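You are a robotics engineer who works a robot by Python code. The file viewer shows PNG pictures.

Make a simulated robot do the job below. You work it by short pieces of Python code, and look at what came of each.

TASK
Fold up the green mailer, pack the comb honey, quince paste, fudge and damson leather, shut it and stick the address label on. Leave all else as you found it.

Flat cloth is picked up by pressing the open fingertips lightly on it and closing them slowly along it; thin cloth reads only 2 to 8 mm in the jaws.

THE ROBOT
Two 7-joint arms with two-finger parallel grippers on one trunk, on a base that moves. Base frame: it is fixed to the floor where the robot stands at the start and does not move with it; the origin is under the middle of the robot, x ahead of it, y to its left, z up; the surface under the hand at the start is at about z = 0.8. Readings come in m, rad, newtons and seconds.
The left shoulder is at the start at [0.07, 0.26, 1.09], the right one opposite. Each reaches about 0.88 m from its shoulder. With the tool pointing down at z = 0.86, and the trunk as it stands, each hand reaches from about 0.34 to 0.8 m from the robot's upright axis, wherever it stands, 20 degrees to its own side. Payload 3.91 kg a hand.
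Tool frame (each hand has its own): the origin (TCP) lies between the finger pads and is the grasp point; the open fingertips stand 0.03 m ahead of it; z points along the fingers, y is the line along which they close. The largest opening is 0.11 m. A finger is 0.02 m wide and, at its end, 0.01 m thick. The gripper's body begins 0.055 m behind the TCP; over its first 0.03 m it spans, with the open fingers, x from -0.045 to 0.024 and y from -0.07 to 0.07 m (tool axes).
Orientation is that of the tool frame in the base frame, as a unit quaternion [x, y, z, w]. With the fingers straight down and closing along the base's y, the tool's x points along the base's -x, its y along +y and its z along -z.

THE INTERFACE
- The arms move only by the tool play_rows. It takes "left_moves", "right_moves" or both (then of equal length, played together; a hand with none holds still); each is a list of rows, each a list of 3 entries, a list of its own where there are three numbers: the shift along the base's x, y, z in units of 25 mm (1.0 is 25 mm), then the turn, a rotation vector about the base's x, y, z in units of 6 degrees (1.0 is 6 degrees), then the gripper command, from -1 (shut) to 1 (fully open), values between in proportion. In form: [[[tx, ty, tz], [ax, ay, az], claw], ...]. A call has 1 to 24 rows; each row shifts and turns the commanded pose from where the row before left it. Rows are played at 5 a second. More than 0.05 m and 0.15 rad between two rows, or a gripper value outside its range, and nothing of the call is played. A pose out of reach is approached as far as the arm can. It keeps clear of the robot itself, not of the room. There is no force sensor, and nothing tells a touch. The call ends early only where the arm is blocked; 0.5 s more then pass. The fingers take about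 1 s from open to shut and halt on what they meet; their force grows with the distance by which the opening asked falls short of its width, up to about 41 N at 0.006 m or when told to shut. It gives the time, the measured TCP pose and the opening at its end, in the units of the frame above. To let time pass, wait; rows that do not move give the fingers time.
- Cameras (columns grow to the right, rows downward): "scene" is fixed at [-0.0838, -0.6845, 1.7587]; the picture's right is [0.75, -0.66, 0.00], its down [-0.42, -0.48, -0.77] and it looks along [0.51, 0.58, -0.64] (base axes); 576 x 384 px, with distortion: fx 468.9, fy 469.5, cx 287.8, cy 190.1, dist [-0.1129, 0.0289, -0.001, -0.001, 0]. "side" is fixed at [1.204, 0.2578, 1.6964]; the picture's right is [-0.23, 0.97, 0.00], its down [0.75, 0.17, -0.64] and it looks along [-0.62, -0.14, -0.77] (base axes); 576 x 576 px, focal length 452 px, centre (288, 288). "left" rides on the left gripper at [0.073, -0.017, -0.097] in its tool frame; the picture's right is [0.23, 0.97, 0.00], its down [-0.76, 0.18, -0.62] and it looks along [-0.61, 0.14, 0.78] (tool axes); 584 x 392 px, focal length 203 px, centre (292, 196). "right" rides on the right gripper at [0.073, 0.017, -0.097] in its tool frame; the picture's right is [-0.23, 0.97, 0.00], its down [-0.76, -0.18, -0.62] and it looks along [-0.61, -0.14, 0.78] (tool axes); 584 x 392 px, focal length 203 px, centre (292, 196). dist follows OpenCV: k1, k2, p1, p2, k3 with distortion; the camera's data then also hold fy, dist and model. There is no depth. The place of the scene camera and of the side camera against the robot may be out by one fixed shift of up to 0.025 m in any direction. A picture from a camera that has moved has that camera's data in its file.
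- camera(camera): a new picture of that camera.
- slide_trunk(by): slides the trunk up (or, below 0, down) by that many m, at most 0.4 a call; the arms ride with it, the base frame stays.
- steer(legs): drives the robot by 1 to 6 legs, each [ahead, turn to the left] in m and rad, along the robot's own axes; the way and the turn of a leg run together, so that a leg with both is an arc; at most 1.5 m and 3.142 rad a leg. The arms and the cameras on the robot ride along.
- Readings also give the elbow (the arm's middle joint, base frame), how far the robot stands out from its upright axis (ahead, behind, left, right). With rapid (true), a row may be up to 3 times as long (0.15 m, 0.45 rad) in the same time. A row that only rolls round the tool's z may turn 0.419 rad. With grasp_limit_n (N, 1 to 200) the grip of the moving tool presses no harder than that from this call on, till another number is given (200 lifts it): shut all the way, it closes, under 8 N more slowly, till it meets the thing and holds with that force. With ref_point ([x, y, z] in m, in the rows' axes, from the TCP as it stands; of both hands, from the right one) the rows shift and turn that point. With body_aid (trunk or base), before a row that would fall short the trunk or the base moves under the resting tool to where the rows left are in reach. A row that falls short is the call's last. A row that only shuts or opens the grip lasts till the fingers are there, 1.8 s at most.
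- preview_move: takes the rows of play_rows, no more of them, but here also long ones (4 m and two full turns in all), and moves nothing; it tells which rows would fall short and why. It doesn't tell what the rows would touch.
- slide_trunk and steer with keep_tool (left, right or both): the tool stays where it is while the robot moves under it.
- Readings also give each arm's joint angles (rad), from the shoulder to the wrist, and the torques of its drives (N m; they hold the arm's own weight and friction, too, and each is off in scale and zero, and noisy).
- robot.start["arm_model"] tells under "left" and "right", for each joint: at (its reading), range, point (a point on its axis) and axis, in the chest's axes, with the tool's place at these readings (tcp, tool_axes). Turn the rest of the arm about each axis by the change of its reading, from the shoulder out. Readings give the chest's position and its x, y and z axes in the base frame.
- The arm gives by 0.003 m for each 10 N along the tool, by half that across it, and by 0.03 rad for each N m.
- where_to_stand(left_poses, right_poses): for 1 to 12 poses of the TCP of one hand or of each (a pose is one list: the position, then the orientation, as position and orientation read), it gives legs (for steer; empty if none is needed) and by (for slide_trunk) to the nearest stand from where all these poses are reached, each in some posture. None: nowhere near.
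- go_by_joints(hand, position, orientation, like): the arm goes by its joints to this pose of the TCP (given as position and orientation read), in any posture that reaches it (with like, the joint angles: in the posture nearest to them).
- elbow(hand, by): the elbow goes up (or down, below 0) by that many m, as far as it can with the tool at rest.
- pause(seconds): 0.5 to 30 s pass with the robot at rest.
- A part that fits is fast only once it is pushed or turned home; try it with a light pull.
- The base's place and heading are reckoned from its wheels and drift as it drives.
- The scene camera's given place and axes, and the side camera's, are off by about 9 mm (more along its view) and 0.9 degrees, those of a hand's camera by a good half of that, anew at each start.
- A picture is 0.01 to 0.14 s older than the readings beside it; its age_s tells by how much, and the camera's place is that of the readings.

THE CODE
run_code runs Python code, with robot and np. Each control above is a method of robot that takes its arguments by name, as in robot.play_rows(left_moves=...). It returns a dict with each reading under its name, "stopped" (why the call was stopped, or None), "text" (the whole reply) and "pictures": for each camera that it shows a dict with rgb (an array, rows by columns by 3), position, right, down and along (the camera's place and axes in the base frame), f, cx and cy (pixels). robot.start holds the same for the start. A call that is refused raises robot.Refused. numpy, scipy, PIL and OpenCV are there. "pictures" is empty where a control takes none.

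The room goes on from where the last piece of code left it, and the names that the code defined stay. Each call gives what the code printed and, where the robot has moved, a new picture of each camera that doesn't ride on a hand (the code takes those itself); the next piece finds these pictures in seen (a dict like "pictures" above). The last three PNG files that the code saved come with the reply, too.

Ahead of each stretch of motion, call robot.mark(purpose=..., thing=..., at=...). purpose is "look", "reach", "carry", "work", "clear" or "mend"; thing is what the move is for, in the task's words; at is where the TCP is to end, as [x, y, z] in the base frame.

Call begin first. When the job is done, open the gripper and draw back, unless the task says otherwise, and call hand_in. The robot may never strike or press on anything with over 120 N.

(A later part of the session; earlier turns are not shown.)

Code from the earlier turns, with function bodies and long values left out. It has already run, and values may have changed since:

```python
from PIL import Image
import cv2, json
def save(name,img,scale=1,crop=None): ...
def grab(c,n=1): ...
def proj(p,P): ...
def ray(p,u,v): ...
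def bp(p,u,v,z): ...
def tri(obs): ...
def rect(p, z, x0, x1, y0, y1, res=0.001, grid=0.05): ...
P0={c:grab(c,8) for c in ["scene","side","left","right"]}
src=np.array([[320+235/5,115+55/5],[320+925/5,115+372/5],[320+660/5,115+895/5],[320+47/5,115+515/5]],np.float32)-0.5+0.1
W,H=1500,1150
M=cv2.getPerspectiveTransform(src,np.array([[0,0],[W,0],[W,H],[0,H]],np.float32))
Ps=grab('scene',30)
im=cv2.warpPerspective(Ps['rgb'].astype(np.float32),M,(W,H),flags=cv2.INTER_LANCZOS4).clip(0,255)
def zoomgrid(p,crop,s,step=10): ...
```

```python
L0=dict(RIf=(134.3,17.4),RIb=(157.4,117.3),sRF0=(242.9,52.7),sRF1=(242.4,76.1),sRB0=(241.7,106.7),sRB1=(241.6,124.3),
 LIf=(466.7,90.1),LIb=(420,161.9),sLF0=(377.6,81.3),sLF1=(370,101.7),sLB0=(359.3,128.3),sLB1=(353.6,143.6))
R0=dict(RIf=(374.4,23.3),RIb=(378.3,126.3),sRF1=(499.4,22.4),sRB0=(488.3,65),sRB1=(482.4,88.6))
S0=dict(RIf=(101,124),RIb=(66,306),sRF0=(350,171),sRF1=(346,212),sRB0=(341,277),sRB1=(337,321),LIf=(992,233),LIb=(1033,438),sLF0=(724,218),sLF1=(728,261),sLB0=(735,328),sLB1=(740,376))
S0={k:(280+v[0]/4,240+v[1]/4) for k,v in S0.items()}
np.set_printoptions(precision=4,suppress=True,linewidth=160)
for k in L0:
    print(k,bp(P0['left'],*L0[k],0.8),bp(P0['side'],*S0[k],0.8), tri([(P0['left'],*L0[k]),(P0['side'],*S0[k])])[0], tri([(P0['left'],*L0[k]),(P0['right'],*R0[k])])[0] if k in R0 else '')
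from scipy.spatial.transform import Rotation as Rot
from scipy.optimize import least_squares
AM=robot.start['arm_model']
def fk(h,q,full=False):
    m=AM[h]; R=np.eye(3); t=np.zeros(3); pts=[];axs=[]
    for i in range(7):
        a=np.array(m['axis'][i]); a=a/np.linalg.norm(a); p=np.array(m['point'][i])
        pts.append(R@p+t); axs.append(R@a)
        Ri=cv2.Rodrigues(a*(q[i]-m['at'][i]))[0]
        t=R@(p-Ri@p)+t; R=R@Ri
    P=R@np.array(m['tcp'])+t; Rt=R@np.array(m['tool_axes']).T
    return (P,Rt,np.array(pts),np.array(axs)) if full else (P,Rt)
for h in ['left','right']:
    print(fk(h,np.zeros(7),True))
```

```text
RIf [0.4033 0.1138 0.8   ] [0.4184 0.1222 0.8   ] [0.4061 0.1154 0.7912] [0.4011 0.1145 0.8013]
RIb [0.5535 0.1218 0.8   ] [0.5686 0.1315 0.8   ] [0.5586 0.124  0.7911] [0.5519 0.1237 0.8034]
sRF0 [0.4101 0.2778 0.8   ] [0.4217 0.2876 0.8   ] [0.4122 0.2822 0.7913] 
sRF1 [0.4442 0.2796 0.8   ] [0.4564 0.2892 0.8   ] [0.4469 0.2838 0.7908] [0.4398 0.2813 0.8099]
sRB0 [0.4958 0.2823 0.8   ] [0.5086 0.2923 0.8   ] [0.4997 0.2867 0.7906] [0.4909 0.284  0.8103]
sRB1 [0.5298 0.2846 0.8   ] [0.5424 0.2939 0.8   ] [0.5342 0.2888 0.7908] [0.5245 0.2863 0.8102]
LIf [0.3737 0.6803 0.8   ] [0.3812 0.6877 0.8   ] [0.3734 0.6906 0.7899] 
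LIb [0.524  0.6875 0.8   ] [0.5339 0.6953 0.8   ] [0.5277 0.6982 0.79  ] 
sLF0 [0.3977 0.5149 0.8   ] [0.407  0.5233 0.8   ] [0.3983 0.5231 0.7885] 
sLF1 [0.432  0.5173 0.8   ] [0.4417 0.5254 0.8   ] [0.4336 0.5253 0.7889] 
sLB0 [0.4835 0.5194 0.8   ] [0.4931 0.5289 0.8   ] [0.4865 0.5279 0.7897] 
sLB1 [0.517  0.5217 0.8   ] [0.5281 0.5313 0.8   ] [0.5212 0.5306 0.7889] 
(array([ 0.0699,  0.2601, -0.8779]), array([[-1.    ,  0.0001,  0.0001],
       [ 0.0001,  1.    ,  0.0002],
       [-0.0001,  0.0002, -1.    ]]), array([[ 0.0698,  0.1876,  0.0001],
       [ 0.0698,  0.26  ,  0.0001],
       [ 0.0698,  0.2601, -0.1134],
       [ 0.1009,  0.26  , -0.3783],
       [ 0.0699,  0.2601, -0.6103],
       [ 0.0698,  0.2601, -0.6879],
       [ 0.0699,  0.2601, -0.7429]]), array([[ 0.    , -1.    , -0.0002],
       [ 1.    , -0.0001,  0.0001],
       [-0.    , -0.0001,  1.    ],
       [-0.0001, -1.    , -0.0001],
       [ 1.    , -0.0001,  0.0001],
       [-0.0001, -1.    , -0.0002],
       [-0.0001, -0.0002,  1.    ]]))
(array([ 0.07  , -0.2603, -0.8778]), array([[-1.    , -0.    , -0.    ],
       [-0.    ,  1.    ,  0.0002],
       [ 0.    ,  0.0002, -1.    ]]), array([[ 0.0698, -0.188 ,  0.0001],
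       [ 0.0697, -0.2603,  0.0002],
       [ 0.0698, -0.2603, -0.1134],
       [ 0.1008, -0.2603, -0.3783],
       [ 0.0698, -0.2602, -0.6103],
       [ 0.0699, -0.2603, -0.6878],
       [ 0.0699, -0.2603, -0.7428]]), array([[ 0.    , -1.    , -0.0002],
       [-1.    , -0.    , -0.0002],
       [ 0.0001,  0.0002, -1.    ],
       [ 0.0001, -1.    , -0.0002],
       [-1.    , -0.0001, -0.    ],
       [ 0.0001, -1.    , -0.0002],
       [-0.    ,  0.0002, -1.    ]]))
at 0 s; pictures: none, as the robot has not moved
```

```python
Rdown=np.diag([-1.,1,-1])
def Rz(a): return Rot.from_euler('z',a,degrees=True).as_matrix()
def Ry(a): return Rot.from_euler('y',a,degrees=True).as_matrix()
def Rx(a): return Rot.from_euler('x',a,degrees=True).as_matrix()
RNG=np.array(AM['left']['range'])
def ik(h,P,R,q0,w=0.02):
    q0=np.clip(q0,RNG[:,0]+1e-3,RNG[:,1]-1e-3)
    def f(q):
        p,r=fk(h,q)
        return np.r_[(p-P)*10,cv2.Rodrigues(r@R.T)[0].ravel()*2,w*(q-q0)]
    s=least_squares(f,q0,bounds=(RNG[:,0],RNG[:,1]),max_nfev=40)
    p,r=fk(h,s.x)
    return s.x,np.linalg.norm(p-P),np.linalg.norm(cv2.Rodrigues(r@R.T)[0])
rng=np.random.default_rng(0)
def iks(h,P,R,n=25):
    out=[]
    for i in range(n):
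        q,e,er=ik(h,P,R,rng.uniform(RNG[:,0],RNG[:,1]),0.003)
        if e<1e-3 and er<5e-3: out.append(q)
    return out
D=0.53
for (u,v,w,yaw) in [(-0.105,-0.06,0.03,90),(0.12,-0.14,0.03,0)]:
    P=np.array([D+u,v,0.8+w-1.09])
    print(u,v,w,yaw)
    for q in sorted(iks('right',P,Rz(yaw)@Rdown),key=lambda q:q[0]):
        print(np.round(q,2),np.round(fk('right',q,True)[2][3]+[0,0,1.09],2))
print('floor',bp(P0['scene'],140,135,0),bp(P0['scene'],100,150,0),bp(P0['side'],10,100,0),bp(P0['side'],200,112,0),bp(P0['side'],542,128,0))
```

```text
-0.105 -0.06 0.03 90
[ 1.79  0.14 -1.85  2.   -1.26  0.1   1.85] [ 0.44 -0.28  1.17]
[ 1.82  0.14 -1.88  2.01 -1.22  0.11  1.85] [ 0.44 -0.28  1.17]
[ 2.02  0.04 -2.17  2.03 -0.87  0.17  1.91] [ 0.42 -0.25  1.24]
0.12 -0.14 0.03 0
[ 1.65  0.09 -1.79  0.85 -1.47  0.2   2.34] [ 0.45 -0.26  1.11]
[ 1.65  0.09 -1.79  0.85 -1.46  0.2   2.34] [ 0.45 -0.26  1.11]
[ 1.65  0.09 -1.79  0.85 -1.46  0.2   2.34] [ 0.45 -0.26  1.11]
[ 1.66  0.09 -1.81  0.86 -1.45  0.22  2.35] [ 0.45 -0.26  1.12]
[ 1.71  0.08 -1.95  0.93 -1.35  0.33  2.42] [ 0.45 -0.26  1.13]
[ 1.72  0.08 -1.99  0.94 -1.32  0.36  2.44] [ 0.45 -0.26  1.14]
[ 1.74  0.08 -2.03  0.96 -1.29  0.39  2.47] [ 0.45 -0.26  1.14]
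[ 1.76  0.07 -2.11  0.99 -1.23  0.44  2.51] [ 0.45 -0.26  1.15]
[ 1.77  0.07 -2.13  1.   -1.21  0.45  2.53] [ 0.44 -0.26  1.15]
floor [0.9281 2.0459 0.    ] [0.6371 2.0605 0.    ] [-1.4427 -2.4653  0.    ] [-1.6005 -1.0397  0.    ] [-1.9334  1.3164  0.    ]
at 0 s; pictures: none, as the robot has not moved
```

```python
x0,y0,h0=robot.start['robot x, y, heading']
tx,ty,th=-0.034,0.376,0.052
a=np.arctan2(ty-y0,tx-x0); d=np.hypot(tx-x0,ty-y0)
robot.mark(purpose="reach",thing="green mailer",at=[0.39,0.77,1.11])
r=robot.steer(legs=[[0,float(a-h0)],[float(d),0],[0,float(th-a)]])
print(r['text'])
P1={c:grab(c,6) for c in ["scene","side","left","right"]}
save('a.png',P1['left'],2); save('b.png',P1['right'],2)
```

```text
time: 10.6
left_position: [0.3498, 0.7756, 1.1125]
left_orientation: [-0.036, 0.999, 0.0, 0.0]
left_gripper_width: 0.11
left_joint angles: [-0.316, 2.559, 0.525, 1.895, -1.168, 0.848, 2.513]
left_joint torques: [18.13, 10.55, 5.65, -4.35, -0.1, -0.05, -0.07]
left_elbow: [0.098, 0.8458, 1.3884]
right_position: [0.3958, 0.3902, 1.0839]
right_orientation: [-0.036, 0.999, 0.0, 0.0]
right_gripper_width: 0.1101
right_joint angles: [2.484, 0.016, -2.025, 1.682, -1.016, 0.859, -3.011]
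right_joint torques: [12.96, 3.16, 4.06, -3.51, -0.02, 0.05, -0.14]
right_elbow: [0.2684, 0.1628, 1.3836]
trunk travel left (down, up): [-0.6, 0.34]
robot x, y, heading: [-0.0626, 0.3763, 0.072]
stands out: [0.504, 0.284, 0.537, 0.328]
chest position: [-0.0625, 0.3762, 1.09]
chest axes: [[0.9973, 0.0729, -0.0003], [-0.0729, 0.9973, 0.0], [0.0003, 0.0, 1.0]]
at 11 s; pictures: scene, side, a.png, b.png
```

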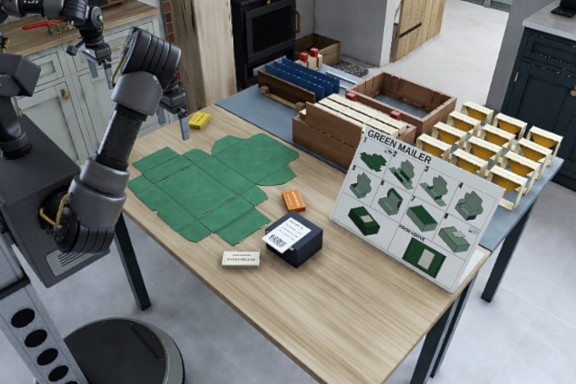

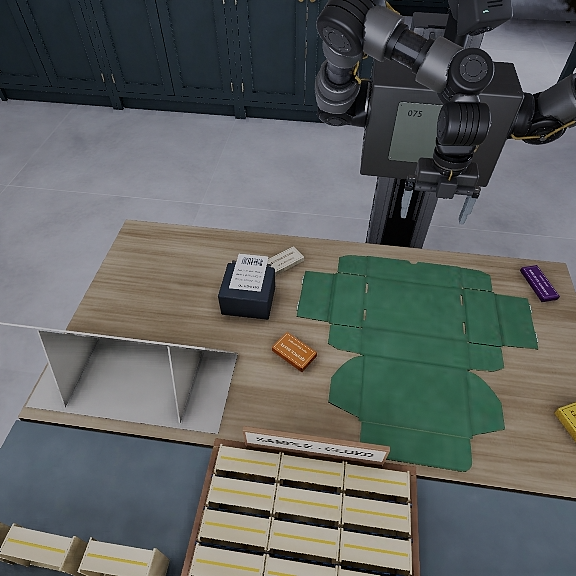

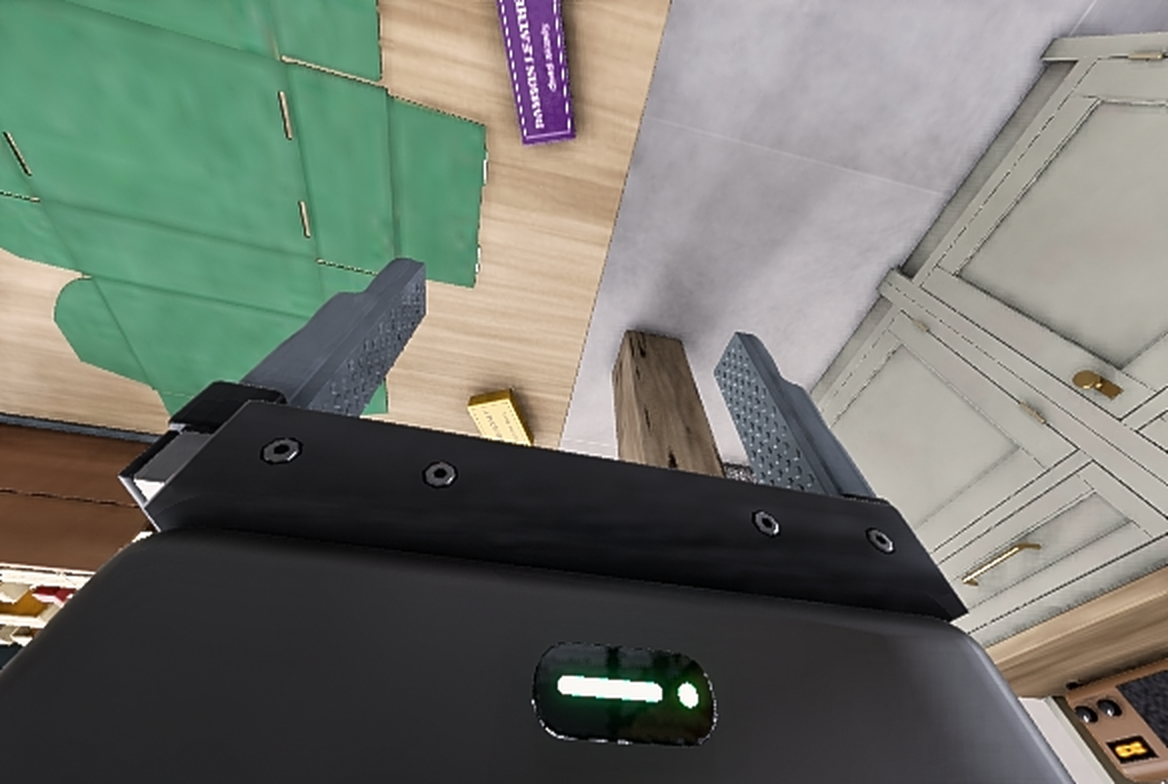

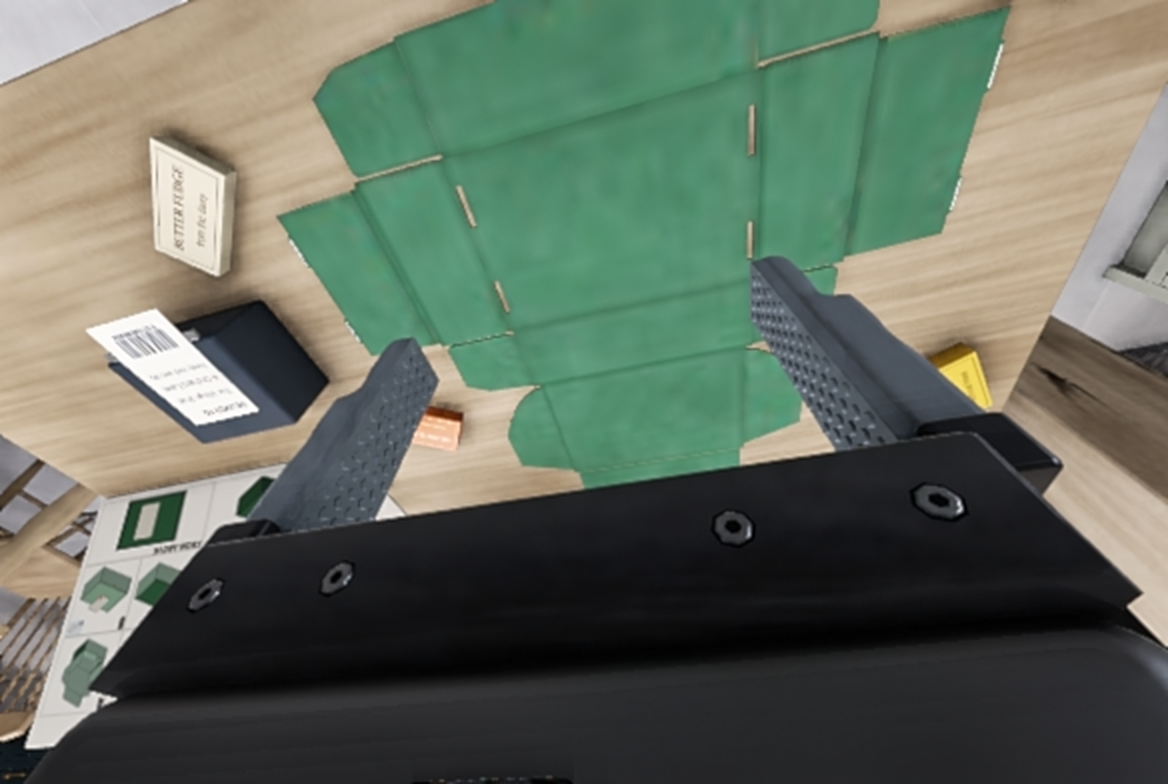

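```python
def rectB(p,B,u0,u1,v0,v1,res=0.0005,grid=0.02,w=0.0):
    us=np.arange(u1,u0,-res); vs=np.arange(v1,v0,-res)
    U,V=np.meshgrid(us,vs,indexing='ij')
    P=np.stack([U,V,np.full_like(U,w)],-1)@Rz(B[3]).T+np.array(B[:3])
    uv=proj(p,P).astype(np.float32)
    im=cv2.remap(np.asarray(p['rgb']).astype(np.float32),uv[...,0]-0.5,uv[...,1]-0.5,cv2.INTER_CUBIC).clip(0,255).astype(np.uint8).copy()
    for x in np.arange(np.ceil(u0/grid)*grid,u1,grid):
        r=int(round((u1-x)/res)); cv2.putText(im,'%d'%round(x*1000),(2,r+4),0,0.35,(255,0,0),1)
        for y in np.arange(np.ceil(v0/grid)*grid,v1,grid):
            c=int(round((v1-y)/res)); cv2.circle(im,(c,r),1,(255,0,0),-1)
    for y in np.arange(np.ceil(v0/grid)*grid,v1,grid):
        c=int(round((v1-y)/res)); cv2.putText(im,'%d'%round(y*1000),(c-12,12),0,0.35,(255,0,0),1)
    return im
save('a.png',rectB(P0['left'],[0.4638,0.3997,0.8,3.0],-0.18,0.42,-0.3,0.3))
save('b.png',rectB(P1['right'],[0.4638,0.3997,0.8,3.0],-0.18,0.42,-0.3,0.3))
save('c.png',rectB(P1['side'],[0.4748,0.409,0.8,3.3],-0.18,0.42,-0.3,0.3))
```

```text
at 11 s; pictures: a.png, b.png, c.png
```

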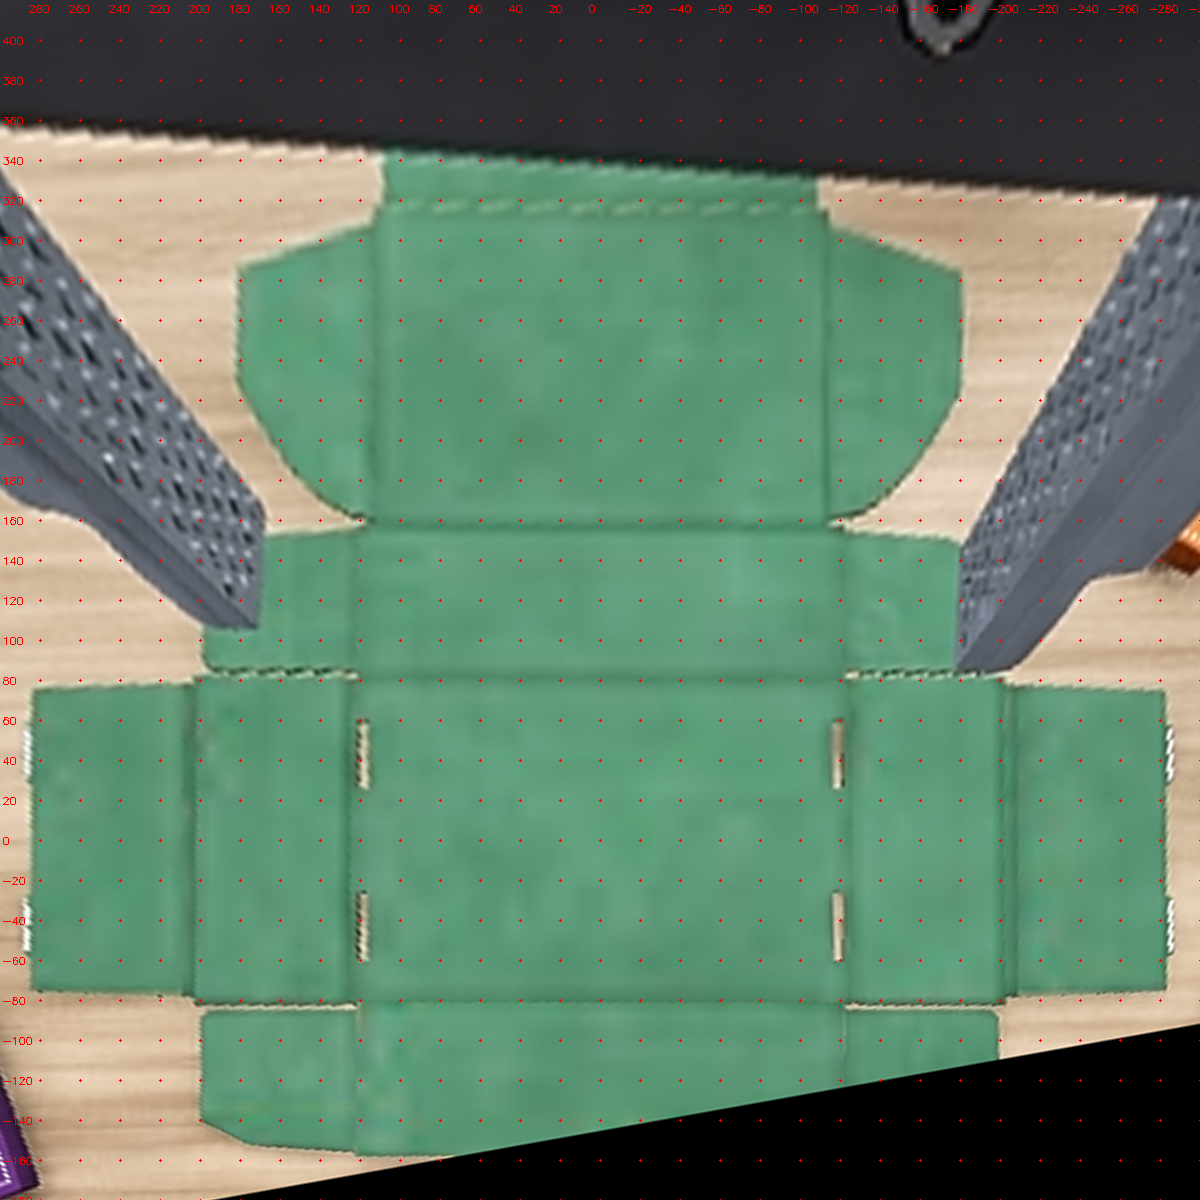

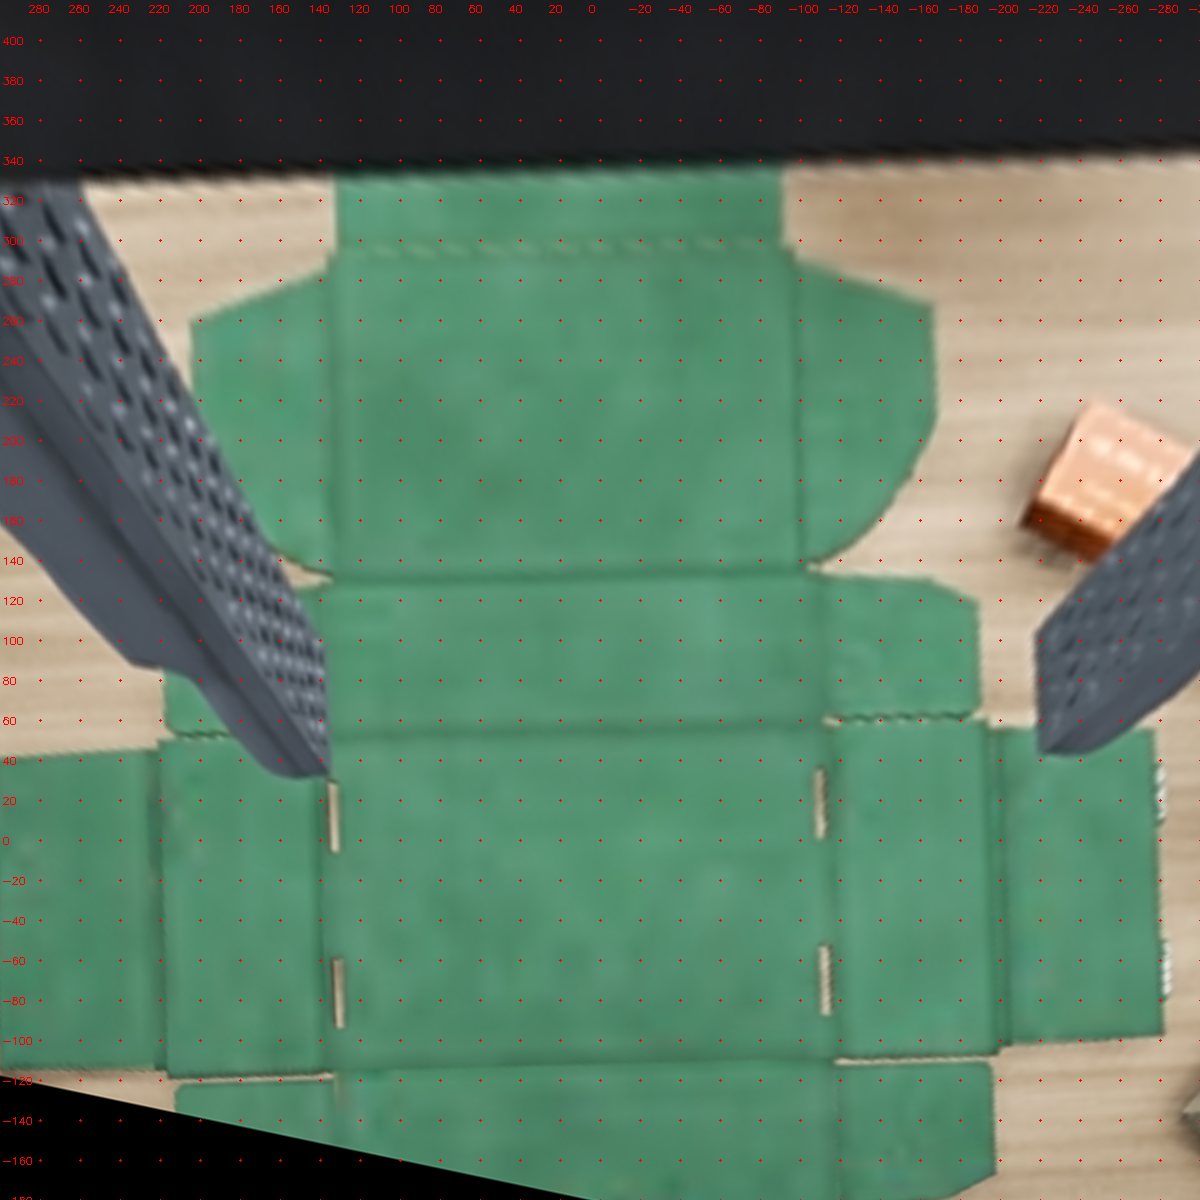

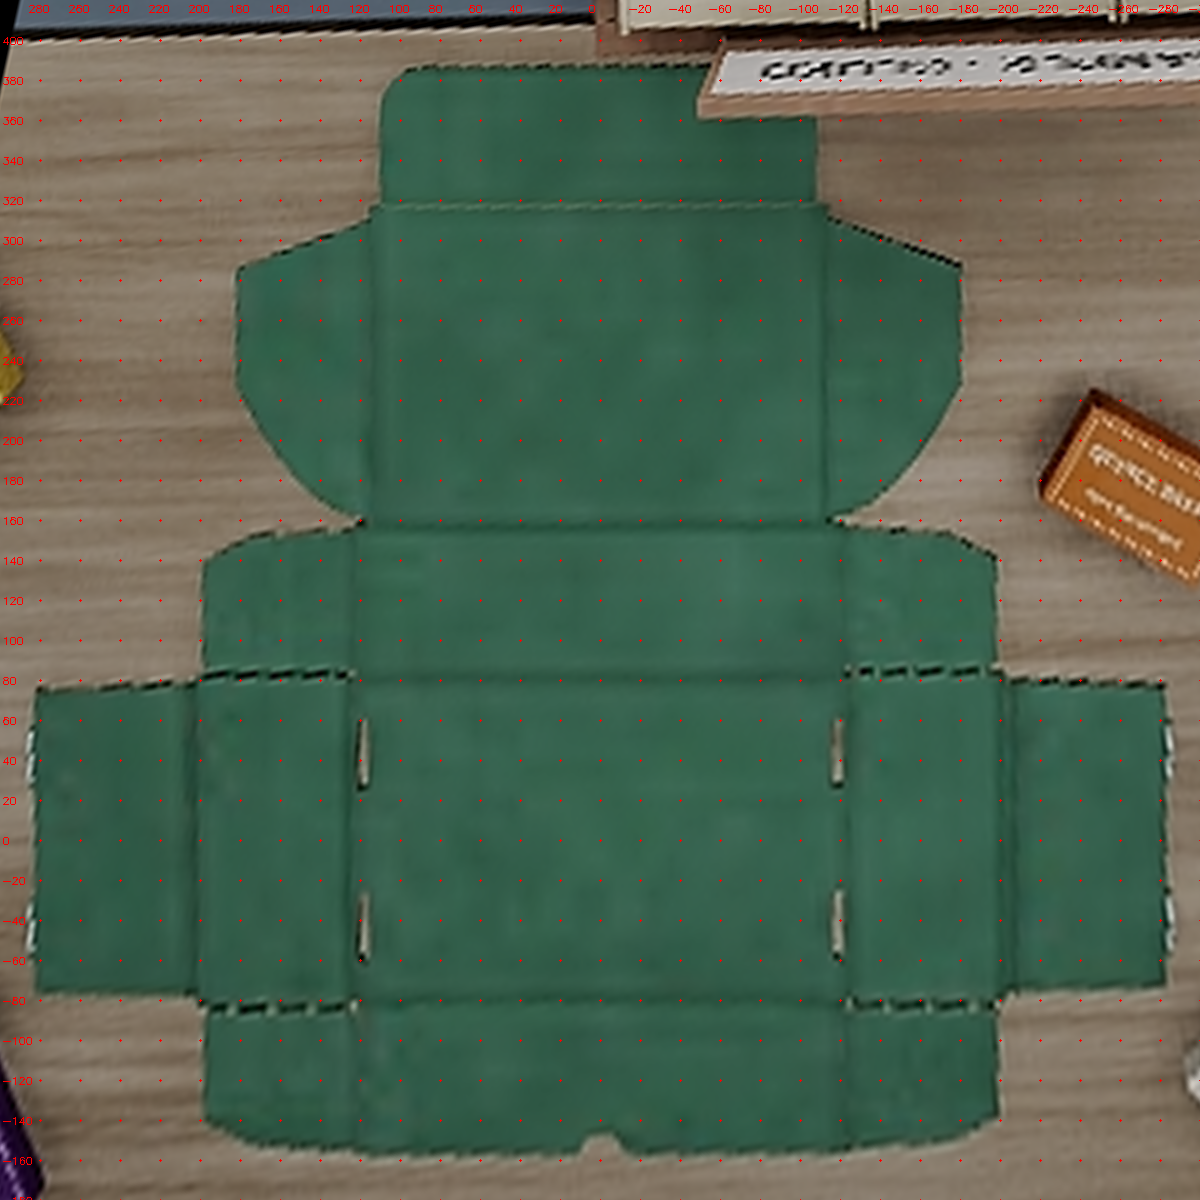

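```python
B=[0.435,0.409,0.8,4.2]
def W(p,Bx=None):
    Bx=B if Bx is None else Bx
    return np.asarray(p,float)@Rz(Bx[3]).T+np.array(Bx[:3])
def toB(p,Bx=None):
    Bx=B if Bx is None else Bx
    return (np.asarray(p,float)-np.array(Bx[:3]))@Rz(Bx[3])
def WR(R): return Rz(B[3])@R
last=r
def chest(P,R):
    C=np.array(last['chest axes']).T; c=np.array(last['chest position'])
    return C.T@(P-c),C.T@R
def ikB(h,p,R,q0=None,w=0.02):
    P,Rr=chest(W(p),WR(R))
    if q0 is None: q0=np.array(last[h+'_joint angles'])
    return ik(h,P,Rr,q0,w)
def ikshow(h,p,R,q0=None,w=0.005):
    q,e,er=ikB(h,p,R,q0,w)
    el=toB(np.array(last['chest axes']).T@fk(h,q,True)[2][3]+np.array(last['chest position']))
    print(h,np.round(p,3),np.round(q,2),'err %.4f %.3f'%(e,er),'elbow',np.round(el,2)); return q
q0=np.array([2.0,0.1,-2.1,1.7,-0.9,0.3,2.3])
qL=ikshow('left',[0,0.06,0.16],Rdown,q0)
ikshow('left',[0,0.06,0.03],Rdown,qL)
ikshow('left',[0,0.06,0.16],Rdown)
qR=ikshow('right',[-0.11,-0.085,0.12],Rz(90)@Rdown,q0)
ikshow('right',[-0.11,-0.085,0.03],Rz(90)@Rdown,qR)
ikshow('right',[0.0,-0.085,0.1],Rz(90)@Rdown,qR)
ikshow('right',[0.12,-0.15,0.03],Rz(0)@Rdown,qR)
ikshow('right',[0.0,-0.12,0.07],Ry(-25)@Rdown,qR)
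ikshow('right',[0.0,-0.23,0.03],Rz(0)@Rdown,qR)
ikshow('right',[0.0,-0.07,0.12],Rz(0)@Rdown,qR)
print(robot.preview_move(right_moves=[[[0,0,0],[0,0,-15],1]])['text'])
```

```text
left [0.   0.06 0.16] [ 1.97  0.13 -1.72  1.61 -1.47  0.43  3.  ] err 0.0066 0.050 elbow [-0.08  0.28  0.43]
left [0.   0.06 0.03] [ 1.65  0.15 -1.68  1.61 -1.47  0.1   3.  ] err 0.0061 0.047 elbow [-0.05  0.29  0.32]
left [0.   0.06 0.16] [-1.15  2.57  1.39  2.01 -1.07  0.31  3.  ] err 0.0676 0.393 elbow [-0.12  0.44  0.42]
right [-0.11  -0.085  0.12 ] [ 2.2   0.18 -2.    2.23 -0.96  0.31  2.01] err 0.0000 0.000 elbow [-0.12 -0.3   0.5 ]
right [-0.11  -0.085  0.03 ] [ 1.95  0.14 -2.05  2.2  -1.02  0.07  1.98] err 0.0000 0.000 elbow [-0.07 -0.28  0.42]
right [ 0.    -0.085  0.1  ] [ 2.09  0.15 -2.12  1.82 -1.    0.39  1.64] err 0.0000 0.000 elbow [-0.09 -0.29  0.46]
right [ 0.12 -0.15  0.03] [ 1.79  0.19 -2.06  1.24 -1.21  0.35  2.64] err 0.0000 0.000 elbow [-0.06 -0.3   0.36]
right [ 0.   -0.12  0.07] [ 1.64  0.45 -1.56  2.04 -1.47 -0.28  3.  ] err 0.0238 0.188 elbow [-0.08 -0.39  0.31]
right [ 0.   -0.23  0.03] [ 1.84  0.55 -1.99  1.91 -1.24  0.13  2.9 ] err 0.0000 0.000 elbow [-0.1  -0.43  0.37]
right [ 0.   -0.07  0.12] [ 1.88  0.18 -1.71  1.66 -1.47  0.32  3.  ] err 0.0072 0.055 elbow [-0.07 -0.3   0.4 ]
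every row is in reach
at 11 s; pictures: scene, side
```

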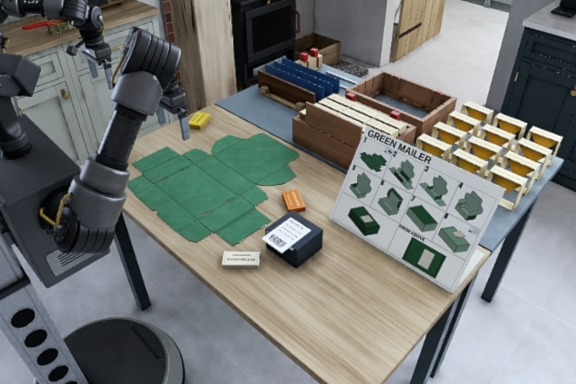

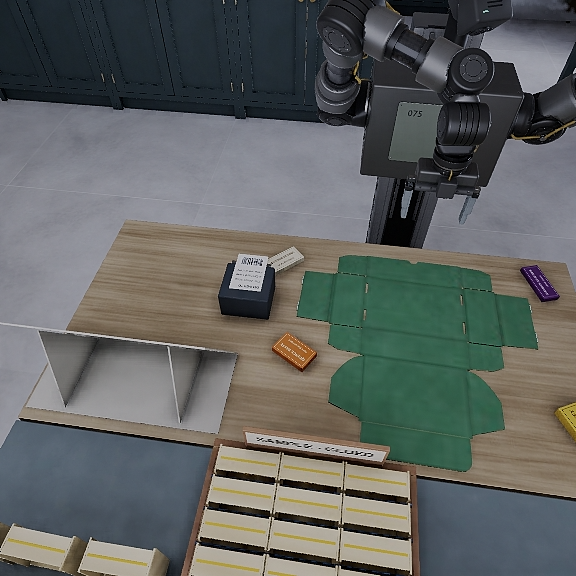

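```python
def margin(q): return np.min(np.minimum(q-RNG[:,0],RNG[:,1]-q))
def ikm(h,P,R,q0):
    mid=RNG.mean(1); half=(RNG[:,1]-RNG[:,0])/2
    def f(q):
        p,r=fk(h,q)
        return np.r_[(p-P)*30,cv2.Rodrigues(r@R.T)[0].ravel()*6,0.1*((q-mid)/half)**3]
    s=least_squares(f,np.clip(q0,RNG[:,0]+1e-3,RNG[:,1]-1e-3),bounds=(RNG[:,0],RNG[:,1]),max_nfev=60)
    p,r=fk(h,s.x)
    return s.x,np.linalg.norm(p-P),np.linalg.norm(cv2.Rodrigues(r@R.T)[0])
tests=[([0,-0.06,0.03],Rdown),([-0.11,-0.085,0.03],Rz(90)@Rdown),([0.0,-0.085,0.1],Rz(90)@Rdown),([0.12,-0.15,0.03],Rdown),([0.13,-0.12,0.08],Ry(15)@Rdown),([0.0,-0.12,0.07],Ry(-25)@Rdown),([0,-0.23,0.03],Rdown),([0,-0.1,0.19],Rdown),([0,-0.07,0.12],Rdown),([0.1,-0.16,0.2],Rx(45)@Rdown),([0.1,0,0.33],Ry(-30)@Rdown)]
for dz in [0.12,0.2,0.28]:
    print(dz)
    for p,R in tests:
        P,Rr=chest(W(p)-[0,0,dz],WR(R))
        for q0 in [np.array([0.6,0.5,-0.8,1.5,-0.5,-1.0,0.8]),np.array([1.6,0.3,-1.9,1.7,-0.9,0.3,2.3])]:
            q,e,er=ikm('right',P,Rr,q0)
            el=toB(np.array(last['chest axes']).T@fk('right',q,True)[2][3]+np.array(last['chest position'])+[0,0,dz])
            print(p,np.round(q,2),'%.3f %.2f m%.2f'%(e,er,margin(q)),np.round(el,2),end=' | ')
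        print()
```

```text
0.12
[0, -0.06, 0.03] [ 0.37 -0.17 -0.4   1.69  0.   -2.01  0.43] 0.016 0.09 m0.00 [-0.27 -0.18  0.08] | [0, -0.06, 0.03] [ 1.5   0.13 -1.89  1.56 -1.24 -0.06  3.  ] 0.000 0.00 m0.00 [-0.05 -0.27  0.37] | 
[-0.11, -0.085, 0.03] [ 0.07 -0.04 -0.5   2.12  0.   -2.01 -1.08] 0.026 0.19 m0.00 [-0.37 -0.23  0.04] | [-0.11, -0.085, 0.03] [ 1.6   0.14 -2.09  2.04 -1.09 -0.19  1.84] 0.000 0.00 m0.37 [-0.05 -0.28  0.41] | 
[0.0, -0.085, 0.1] [ 1.77  0.16 -2.06  1.74 -1.09  0.12  1.56] 0.000 0.00 m0.38 [-0.06 -0.29  0.47] | [0.0, -0.085, 0.1] [ 1.77  0.16 -2.06  1.74 -1.09  0.12  1.56] 0.000 0.00 m0.38 [-0.06 -0.29  0.47] | 
[0.12, -0.15, 0.03] [ 0.68 -0.08 -0.31  1.26  0.36 -1.96 -0.05] 0.000 0.00 m0.05 [-0.17 -0.22  0.14] | [0.12, -0.15, 0.03] [ 1.51  0.17 -1.95  1.05 -1.2   0.13  2.49] 0.000 0.00 m0.26 [-0.05 -0.29  0.38] | 
[0.13, -0.12, 0.08] [ 1.26 -0.11  0.23  0.13 -1.27 -1.81  1.36] 0.000 0.00 m0.09 [-0.06 -0.22  0.32] | [0.13, -0.12, 0.08] [ 1.61 -0.18 -2.57  0.61 -1.11  1.01  2.45] 0.001 0.00 m0.00 [-0.06 -0.17  0.4 ] | 
[0.0, -0.12, 0.07] [ 0.42  0.2  -0.74  2.06  0.37 -1.94  0.4 ] 0.000 0.00 m0.07 [-0.26 -0.31  0.08] | [0.0, -0.12, 0.07] [ 1.31  0.41 -1.56  1.96 -1.47 -0.66  3.  ] 0.013 0.10 m0.00 [-0.08 -0.38  0.32] | 
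[0, -0.23, 0.03] [ 0.28 -0.02 -0.06  1.87  0.   -2.01  0.06] 0.021 0.14 m0.00 [-0.3  -0.25  0.05] | [0, -0.23, 0.03] [ 1.55  0.53 -1.98  1.76 -1.16 -0.09  2.78] 0.000 0.00 m0.22 [-0.09 -0.42  0.39] | 
[0, -0.1, 0.19] [ 0.41 -0.14 -0.32  2.04  0.   -2.01  0.35] 0.065 0.47 m0.00 [-0.25 -0.19  0.08] | [0, -0.1, 0.19] [ 1.75  0.27 -1.69  1.73 -1.47  0.19  3.  ] 0.005 0.04 m0.00 [-0.06 -0.33  0.47] | 
[0, -0.07, 0.12] [ 0.39 -0.16 -0.38  1.89  0.   -2.01  0.41] 0.045 0.30 m0.00 [-0.26 -0.18  0.08] | [0, -0.07, 0.12] [ 1.58  0.19 -1.67  1.64 -1.47  0.02  3.  ] 0.004 0.03 m0.00 [-0.05 -0.3   0.41] | 
[0.1, -0.16, 0.2] [ 1.51  0.68 -1.51  1.46 -0.99  0.48  2.5 ] 0.000 0.00 m0.47 [-0.12 -0.47  0.39] | [0.1, -0.16, 0.2] [ 1.51  0.68 -1.51  1.46 -0.99  0.48  2.5 ] 0.000 0.00 m0.47 [-0.12 -0.47  0.39] | 
[0.1, 0, 0.33] [ 0.94 -0.24 -0.5   1.7   0.   -2.01  0.55] 0.029 0.17 m0.00 [-0.12 -0.15  0.22] | [0.1, 0, 0.33] [ 1.99  0.01 -1.66  1.46 -1.47 -0.08  3.  ] 0.004 0.03 m0.00 [-0.08 -0.23  0.56] | 
0.2
[0, -0.06, 0.03] [ 0.39 -0.09 -0.59  1.5   0.44 -1.91  0.16] 0.000 0.00 m0.10 [-0.26 -0.2   0.15] | [0, -0.06, 0.03] [ 1.3   0.11 -1.85  1.37 -1.22 -0.2   2.83] 0.000 0.00 m0.17 [-0.07 -0.27  0.38] | 
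[-0.11, -0.085, 0.03] [ 0.11 -0.01 -0.56  1.91  0.11 -2.01 -1.12] 0.000 0.00 m0.00 [-0.36 -0.24  0.12] | [-0.11, -0.085, 0.03] [ 1.37  0.16 -2.07  1.85 -1.11 -0.33  1.67] 0.000 0.00 m0.36 [-0.06 -0.29  0.4 ] | 
[0.0, -0.085, 0.1] [ 1.57  0.15 -2.05  1.61 -1.1  -0.02  1.45] 0.000 0.00 m0.37 [-0.05 -0.29  0.47] | [0.0, -0.085, 0.1] [ 1.57  0.15 -2.05  1.61 -1.1  -0.02  1.45] 0.000 0.00 m0.37 [-0.05 -0.29  0.47] | 
[0.12, -0.15, 0.03] [ 0.7  -0.1   0.03  0.96 -0.82 -1.7   0.86] 0.000 0.00 m0.30 [-0.16 -0.22  0.22] | [0.12, -0.15, 0.03] [ 1.3   0.1  -1.8   0.77 -1.2  -0.01  2.27] 0.000 0.00 m0.27 [-0.07 -0.27  0.38] | 
[0.13, -0.12, 0.08] [ 1.05 -0.13  0.09  0.36 -0.88 -1.73  0.98] 0.000 0.00 m0.27 [-0.09 -0.21  0.33] | [0.13, -0.12, 0.08] [ 1.44 -0.19 -2.57  0.48 -1.03  0.93  2.46] 0.005 0.04 m0.00 [-0.07 -0.17  0.42] | 
[0.0, -0.12, 0.07] [ 0.3   0.19 -0.74  1.91  0.4  -1.69  0.36] 0.000 0.00 m0.32 [-0.3  -0.31  0.14] | [0.0, -0.12, 0.07] [ 1.18  0.35 -1.64  1.83 -1.4  -0.84  3.  ] 0.000 0.00 m0.00 [-0.09 -0.36  0.35] | 
[0, -0.23, 0.03] [ 0.29  0.07 -0.24  1.67  0.35 -1.96 -0.12] 0.000 0.00 m0.05 [-0.29 -0.28  0.14] | [0, -0.23, 0.03] [ 1.32  0.52 -1.87  1.58 -1.15 -0.22  2.62] 0.000 0.00 m0.32 [-0.1  -0.42  0.4 ] | 
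[0, -0.1, 0.19] [ 0.36 -0.13 -0.33  1.92  0.   -2.01  0.35] 0.043 0.29 m0.00 [-0.27 -0.2   0.15] | [0, -0.1, 0.19] [ 1.56  0.27 -1.67  1.71 -1.47 -0.02  3.  ] 0.001 0.01 m0.00 [-0.06 -0.33  0.48] | 
[0, -0.07, 0.12] [ 0.37 -0.15 -0.38  1.73  0.   -2.01  0.41] 0.020 0.12 m0.00 [-0.27 -0.19  0.15] | [0, -0.07, 0.12] [ 1.51  0.16 -1.86  1.59 -1.27 -0.07  3.  ] 0.000 0.00 m0.00 [-0.05 -0.29  0.46] | 
[0.1, -0.16, 0.2] [ 1.35  0.65 -1.47  1.38 -0.97  0.42  2.36] 0.000 0.00 m0.50 [-0.12 -0.46  0.42] | [0.1, -0.16, 0.2] [ 1.35  0.65 -1.47  1.38 -0.97  0.42  2.36] 0.000 0.00 m0.50 [-0.12 -0.46  0.42] | 
[0.1, 0, 0.33] [ 0.83 -0.2  -0.57  1.71  0.01 -2.01  0.59] 0.010 0.06 m0.00 [-0.14 -0.17  0.26] | [0.1, 0, 0.33] [ 1.8   0.02 -1.63  1.49 -1.47 -0.27  3.  ] 0.006 0.04 m0.00 [-0.06 -0.23  0.57] | 
0.28
[0, -0.06, 0.03] [ 0.33 -0.15 -0.39  1.3  -0.06 -1.65  0.48] 0.000 0.00 m0.26 [-0.28 -0.19  0.23] | [0, -0.06, 0.03] [ 1.04  0.08 -1.63  1.07 -1.22 -0.41  2.5 ] 0.000 0.00 m0.25 [-0.1  -0.26  0.38] | 
[-0.11, -0.085, 0.03] [ 1.13  0.18 -1.97  1.61 -1.1  -0.45  1.4 ] 0.000 0.00 m0.36 [-0.09 -0.3   0.4 ] | [-0.11, -0.085, 0.03] [ 1.13  0.18 -1.97  1.61 -1.1  -0.45  1.4 ] 0.000 0.00 m0.36 [-0.09 -0.3   0.4 ] | 
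[0.0, -0.085, 0.1] [ 1.35  0.14 -1.98  1.42 -1.1  -0.15  1.28] 0.000 0.00 m0.37 [-0.06 -0.28  0.48] | [0.0, -0.085, 0.1] [ 1.35  0.14 -1.98  1.42 -1.1  -0.15  1.28] 0.000 0.00 m0.37 [-0.06 -0.28  0.48] | 
[0.12, -0.15, 0.03] [ 0.79 -0.01 -0.31  0.57 -0.76 -1.26  0.97] 0.000 0.00 m0.39 [-0.14 -0.24  0.33] | [0.12, -0.15, 0.03] [ 1.18 -0.09 -2.22  0.39 -0.94  0.35  2.3 ] 0.000 0.00 m0.31 [-0.09 -0.2   0.41] | 
[0.13, -0.12, 0.08] [ 1.01 -0.19 -0.06  0.21 -0.01 -1.48  0.21] 0.002 0.01 m0.18 [-0.1  -0.18  0.4 ] | [0.13, -0.12, 0.08] [ 1.29 -0.18 -2.57  0.39 -0.89  0.83  2.51] 0.015 0.10 m0.00 [-0.08 -0.17  0.44] | 
[0.0, -0.12, 0.07] [ 0.27  0.22 -0.6   1.7  -0.57 -1.42  1.2 ] 0.000 0.00 m0.59 [-0.3  -0.32  0.22] | [0.0, -0.12, 0.07] [ 0.4   0.27 -0.7   1.65 -1.   -1.35  1.72] 0.000 0.00 m0.47 [-0.26 -0.34  0.24] | 
[0, -0.23, 0.03] [ 1.07  0.47 -1.68  1.33 -1.12 -0.35  2.37] 0.000 0.00 m0.35 [-0.12 -0.4   0.4 ] | [0, -0.23, 0.03] [ 1.07  0.47 -1.68  1.33 -1.12 -0.35  2.37] 0.000 0.00 m0.35 [-0.12 -0.4   0.4 ] | 
[0, -0.1, 0.19] [ 0.34 -0.12 -0.33  1.76  0.   -2.01  0.35] 0.018 0.11 m0.00 [-0.28 -0.2   0.23] | [0, -0.1, 0.19] [ 1.53  0.22 -1.95  1.64 -1.19 -0.06  2.99] 0.000 0.00 m0.01 [-0.05 -0.31  0.55] | 
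[0, -0.07, 0.12] [ 0.39 -0.08 -0.58  1.54  0.43 -1.95  0.17] 0.000 0.00 m0.06 [-0.26 -0.21  0.23] | [0, -0.07, 0.12] [ 1.33  0.13 -1.87  1.42 -1.21 -0.18  2.85] 0.000 0.00 m0.15 [-0.06 -0.28  0.47] | 
[0.1, -0.16, 0.2] [ 1.2   0.58 -1.45  1.22 -0.94  0.4   2.19] 0.000 0.00 m0.53 [-0.12 -0.44  0.45] | [0.1, -0.16, 0.2] [ 1.2   0.58 -1.45  1.22 -0.94  0.4   2.19] 0.000 0.00 m0.53 [-0.12 -0.44  0.45] | 
[0.1, 0, 0.33] [ 0.79 -0.08 -0.83  1.66  0.41 -1.93  0.43] 0.000 0.00 m0.08 [-0.15 -0.2   0.32] | [0.1, 0, 0.33] [ 1.6   0.02 -1.61  1.49 -1.47 -0.48  3.  ] 0.003 0.02 m0.00 [-0.05 -0.23  0.58] |
at 11 s; pictures: none, as the robot has not moved
```

```python
def quat(R): return [float(x) for x in Rot.from_matrix(R).as_quat()]
def fl(p): return [float(x) for x in p]
def mark(purpose,thing,p): robot.mark(purpose=purpose,thing=thing,at=fl(np.round(W(p),4)))
pR=[-0.115,-0.085,0.13]; pL=[0.0,0.06,0.15]
mark("reach","green mailer",pR)
last=robot.slide_trunk(by=0.25)
print(last['stopped'],last['chest position'])
P2={c:grab(c,6) for c in ["left","right"]}; st2=last
qR=ikm('right',*chest(W(pR),WR(Rz(90)@Rdown)),np.array([1.5,0.2,-2,1.7,-1.1,-0.2,1.6]))[0]
qL=ikm('left',*chest(W(pL),WR(Rdown)),np.array([1.4,0.2,-1.8,1.4,-1.2,-0.2,2.7]))[0]
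print(qR,qL)
last=robot.go_by_joints(hand='right',position=fl(W(pR)),orientation=quat(WR(Rz(90)@Rdown)),like=fl(qR))
print(last['text'])
```

```text
None [-0.0619, 0.3759, 1.3387]
[ 1.5203  0.1393 -2.0903  1.9943 -1.102  -0.2545  1.8072] [ 1.4931  0.1022 -1.9105  1.532  -1.2202 -0.064   3.002 ]
time: 19.8
left_position: [0.3504, 0.7766, 1.3625]
left_orientation: [-0.036, 0.999, 0.0, 0.0]
left_gripper_width: 0.11
left_joint angles: [-0.318, 2.555, 0.529, 1.897, -1.169, 0.845, 2.517]
left_joint torques: [18.26, 11.14, 5.63, -4.27, -0.12, -0.06, -0.08]
left_elbow: [0.1, 0.8462, 1.6398]
right_position: [0.3276, 0.3154, 0.9301]
right_orientation: [0.732, -0.681, -0.001, 0.002]
right_gripper_width: 0.1101
right_joint angles: [1.482, 0.161, -2.04, 1.983, -1.155, -0.265, 1.789]
right_joint torques: [15.3, -0.82, 6.06, 1.92, -0.13, 0.03, -0.17]
right_elbow: [0.4015, 0.1156, 1.2921]
trunk travel left (down, up): [-0.85, 0.09]
robot x, y, heading: [-0.0626, 0.3763, 0.072]
stands out: [0.514, 0.284, 0.537, 0.367]
chest position: [-0.0621, 0.3762, 1.3414]
chest axes: [[0.9973, 0.0735, -0.0002], [-0.0735, 0.9973, 0.0003], [0.0002, -0.0002, 1.0]]
at 20 s; pictures: scene, side
```

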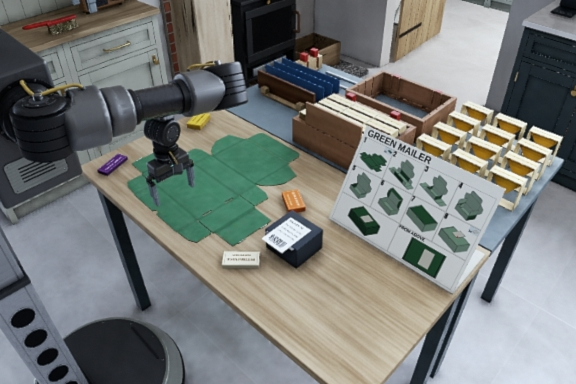

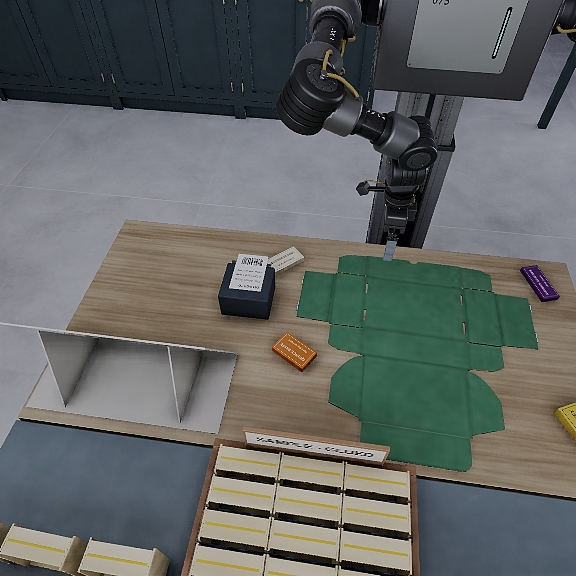

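```python
P3={'right':grab('right',6)}; st3=last
pL=[0.0,0.065,0.14]; RL=Rz(-10)@Rdown
qL=ikm('left',*chest(W(pL),WR(RL)),np.array([1.4,0.2,-1.8,1.4,-1.2,-0.2,2.7]))[0]; print(qL)
mark("reach","green mailer",pL)
last=robot.go_by_joints(hand='left',position=fl(W(pL)),orientation=quat(WR(RL)),like=fl(qL))
print(last['text'])
P4={c:grab(c,6) for c in ["left","right"]}; st4=last
save('a.png',P4['left'],2); save('b.png',P4['right'],2)
```

```text
[ 1.4801  0.1054 -1.9395  1.5205 -1.188  -0.0715  2.8139]
Traceback (most recent call last):
  File "code12", line 6, in <module>
    last=robot.go_by_joints(hand='left',position=fl(W(pL)),orientation=quat(WR(RL)),like=fl(qL))
Refused: it found no way there; nothing moved
at 20 s; pictures: scene, side
```

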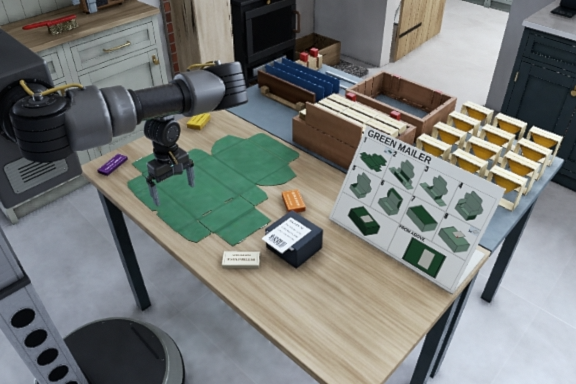

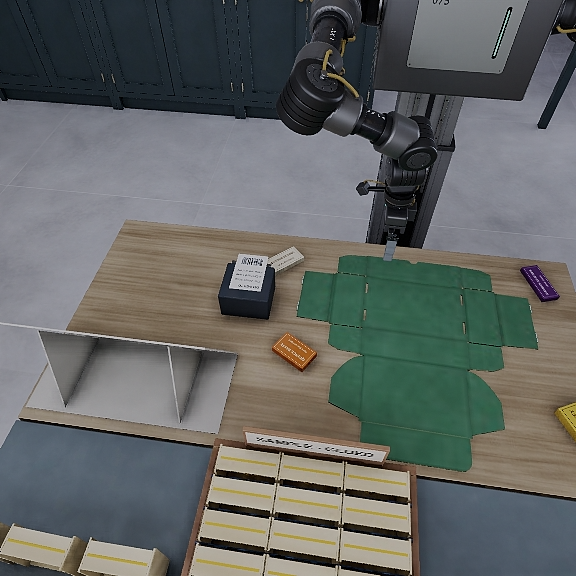

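```python
def pose(h,r=None):
    r=last if r is None else r
    return np.array(r[h+'_position']),Rot.from_quat(r[h+'_orientation']).as_matrix()
def row(P0_,R0_,P1_,R1_,g):
    return [fl((P1_-P0_)/0.025),fl(np.degrees(Rot.from_matrix(R1_@R0_.T).as_rotvec())/6),float(g)]
P,R=pose('left')
print(robot.preview_move(left_moves=[row(P,R,W(pL),WR(RL),1)])['text'])
qa=np.array(last['left_joint angles'])
def dev(qa,qb,h='left'):
    pts=np.array([fk(h,qa+(qb-qa)*s)[0] for s in np.linspace(0,1,21)])
    d=pts[-1]-pts[0]; t=np.clip((pts-pts[0])@d/(d@d+1e-9),0,1)
    return np.linalg.norm(pts-pts[0]-t[:,None]*d,axis=1).max(), pts[:,2].min()-min(pts[0,2],pts[-1,2])
print(dev(qa,qL))
for s in np.linspace(0,1,11): print(np.round(qa+(qL-qa)*s,2),fk('left',qa+(qL-qa)*s)[0])
```

```text
left hand would fall short: row 1 (row 1: joint 1, 2 at its end (1 is at the shoulder); short by 0.277 m and 0.105 rad; another posture of the arm reaches the last pose; with body_aid the robot looks for a place from which the rows are in reach)
(np.float64(0.29049745400065263), np.float64(-0.01210649901666272))
[-0.32  2.56  0.53  1.9  -1.17  0.84  2.52] [0.4406 0.3685 0.0212]
[-0.14  2.31  0.28  1.86 -1.17  0.75  2.55] [0.423  0.4744 0.0036]
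[ 0.04  2.07  0.04  1.82 -1.17  0.66  2.58] [ 0.3997  0.544  -0.0583]
[ 0.22  1.82 -0.21  1.78 -1.17  0.57  2.61] [ 0.3893  0.5626 -0.1493]
[ 0.4   1.58 -0.46  1.75 -1.18  0.48  2.64] [ 0.3986  0.5273 -0.2453]
[ 0.58  1.33 -0.71  1.71 -1.18  0.39  2.67] [ 0.4213  0.4477 -0.3244]
[ 0.76  1.09 -0.95  1.67 -1.18  0.3   2.7 ] [ 0.4444  0.3431 -0.3758]
[ 0.94  0.84 -1.2   1.63 -1.18  0.2   2.72] [ 0.4583  0.2368 -0.4019]
[ 1.12  0.6  -1.45  1.6  -1.18  0.11  2.75] [ 0.4638  0.1489 -0.412 ]
[ 1.3   0.35 -1.69  1.56 -1.19  0.02  2.78] [ 0.4723  0.0905 -0.4128]
[ 1.48  0.11 -1.94  1.52 -1.19 -0.07  2.81] [ 0.4983  0.0611 -0.4013]
at 20 s; pictures: scene, side
```

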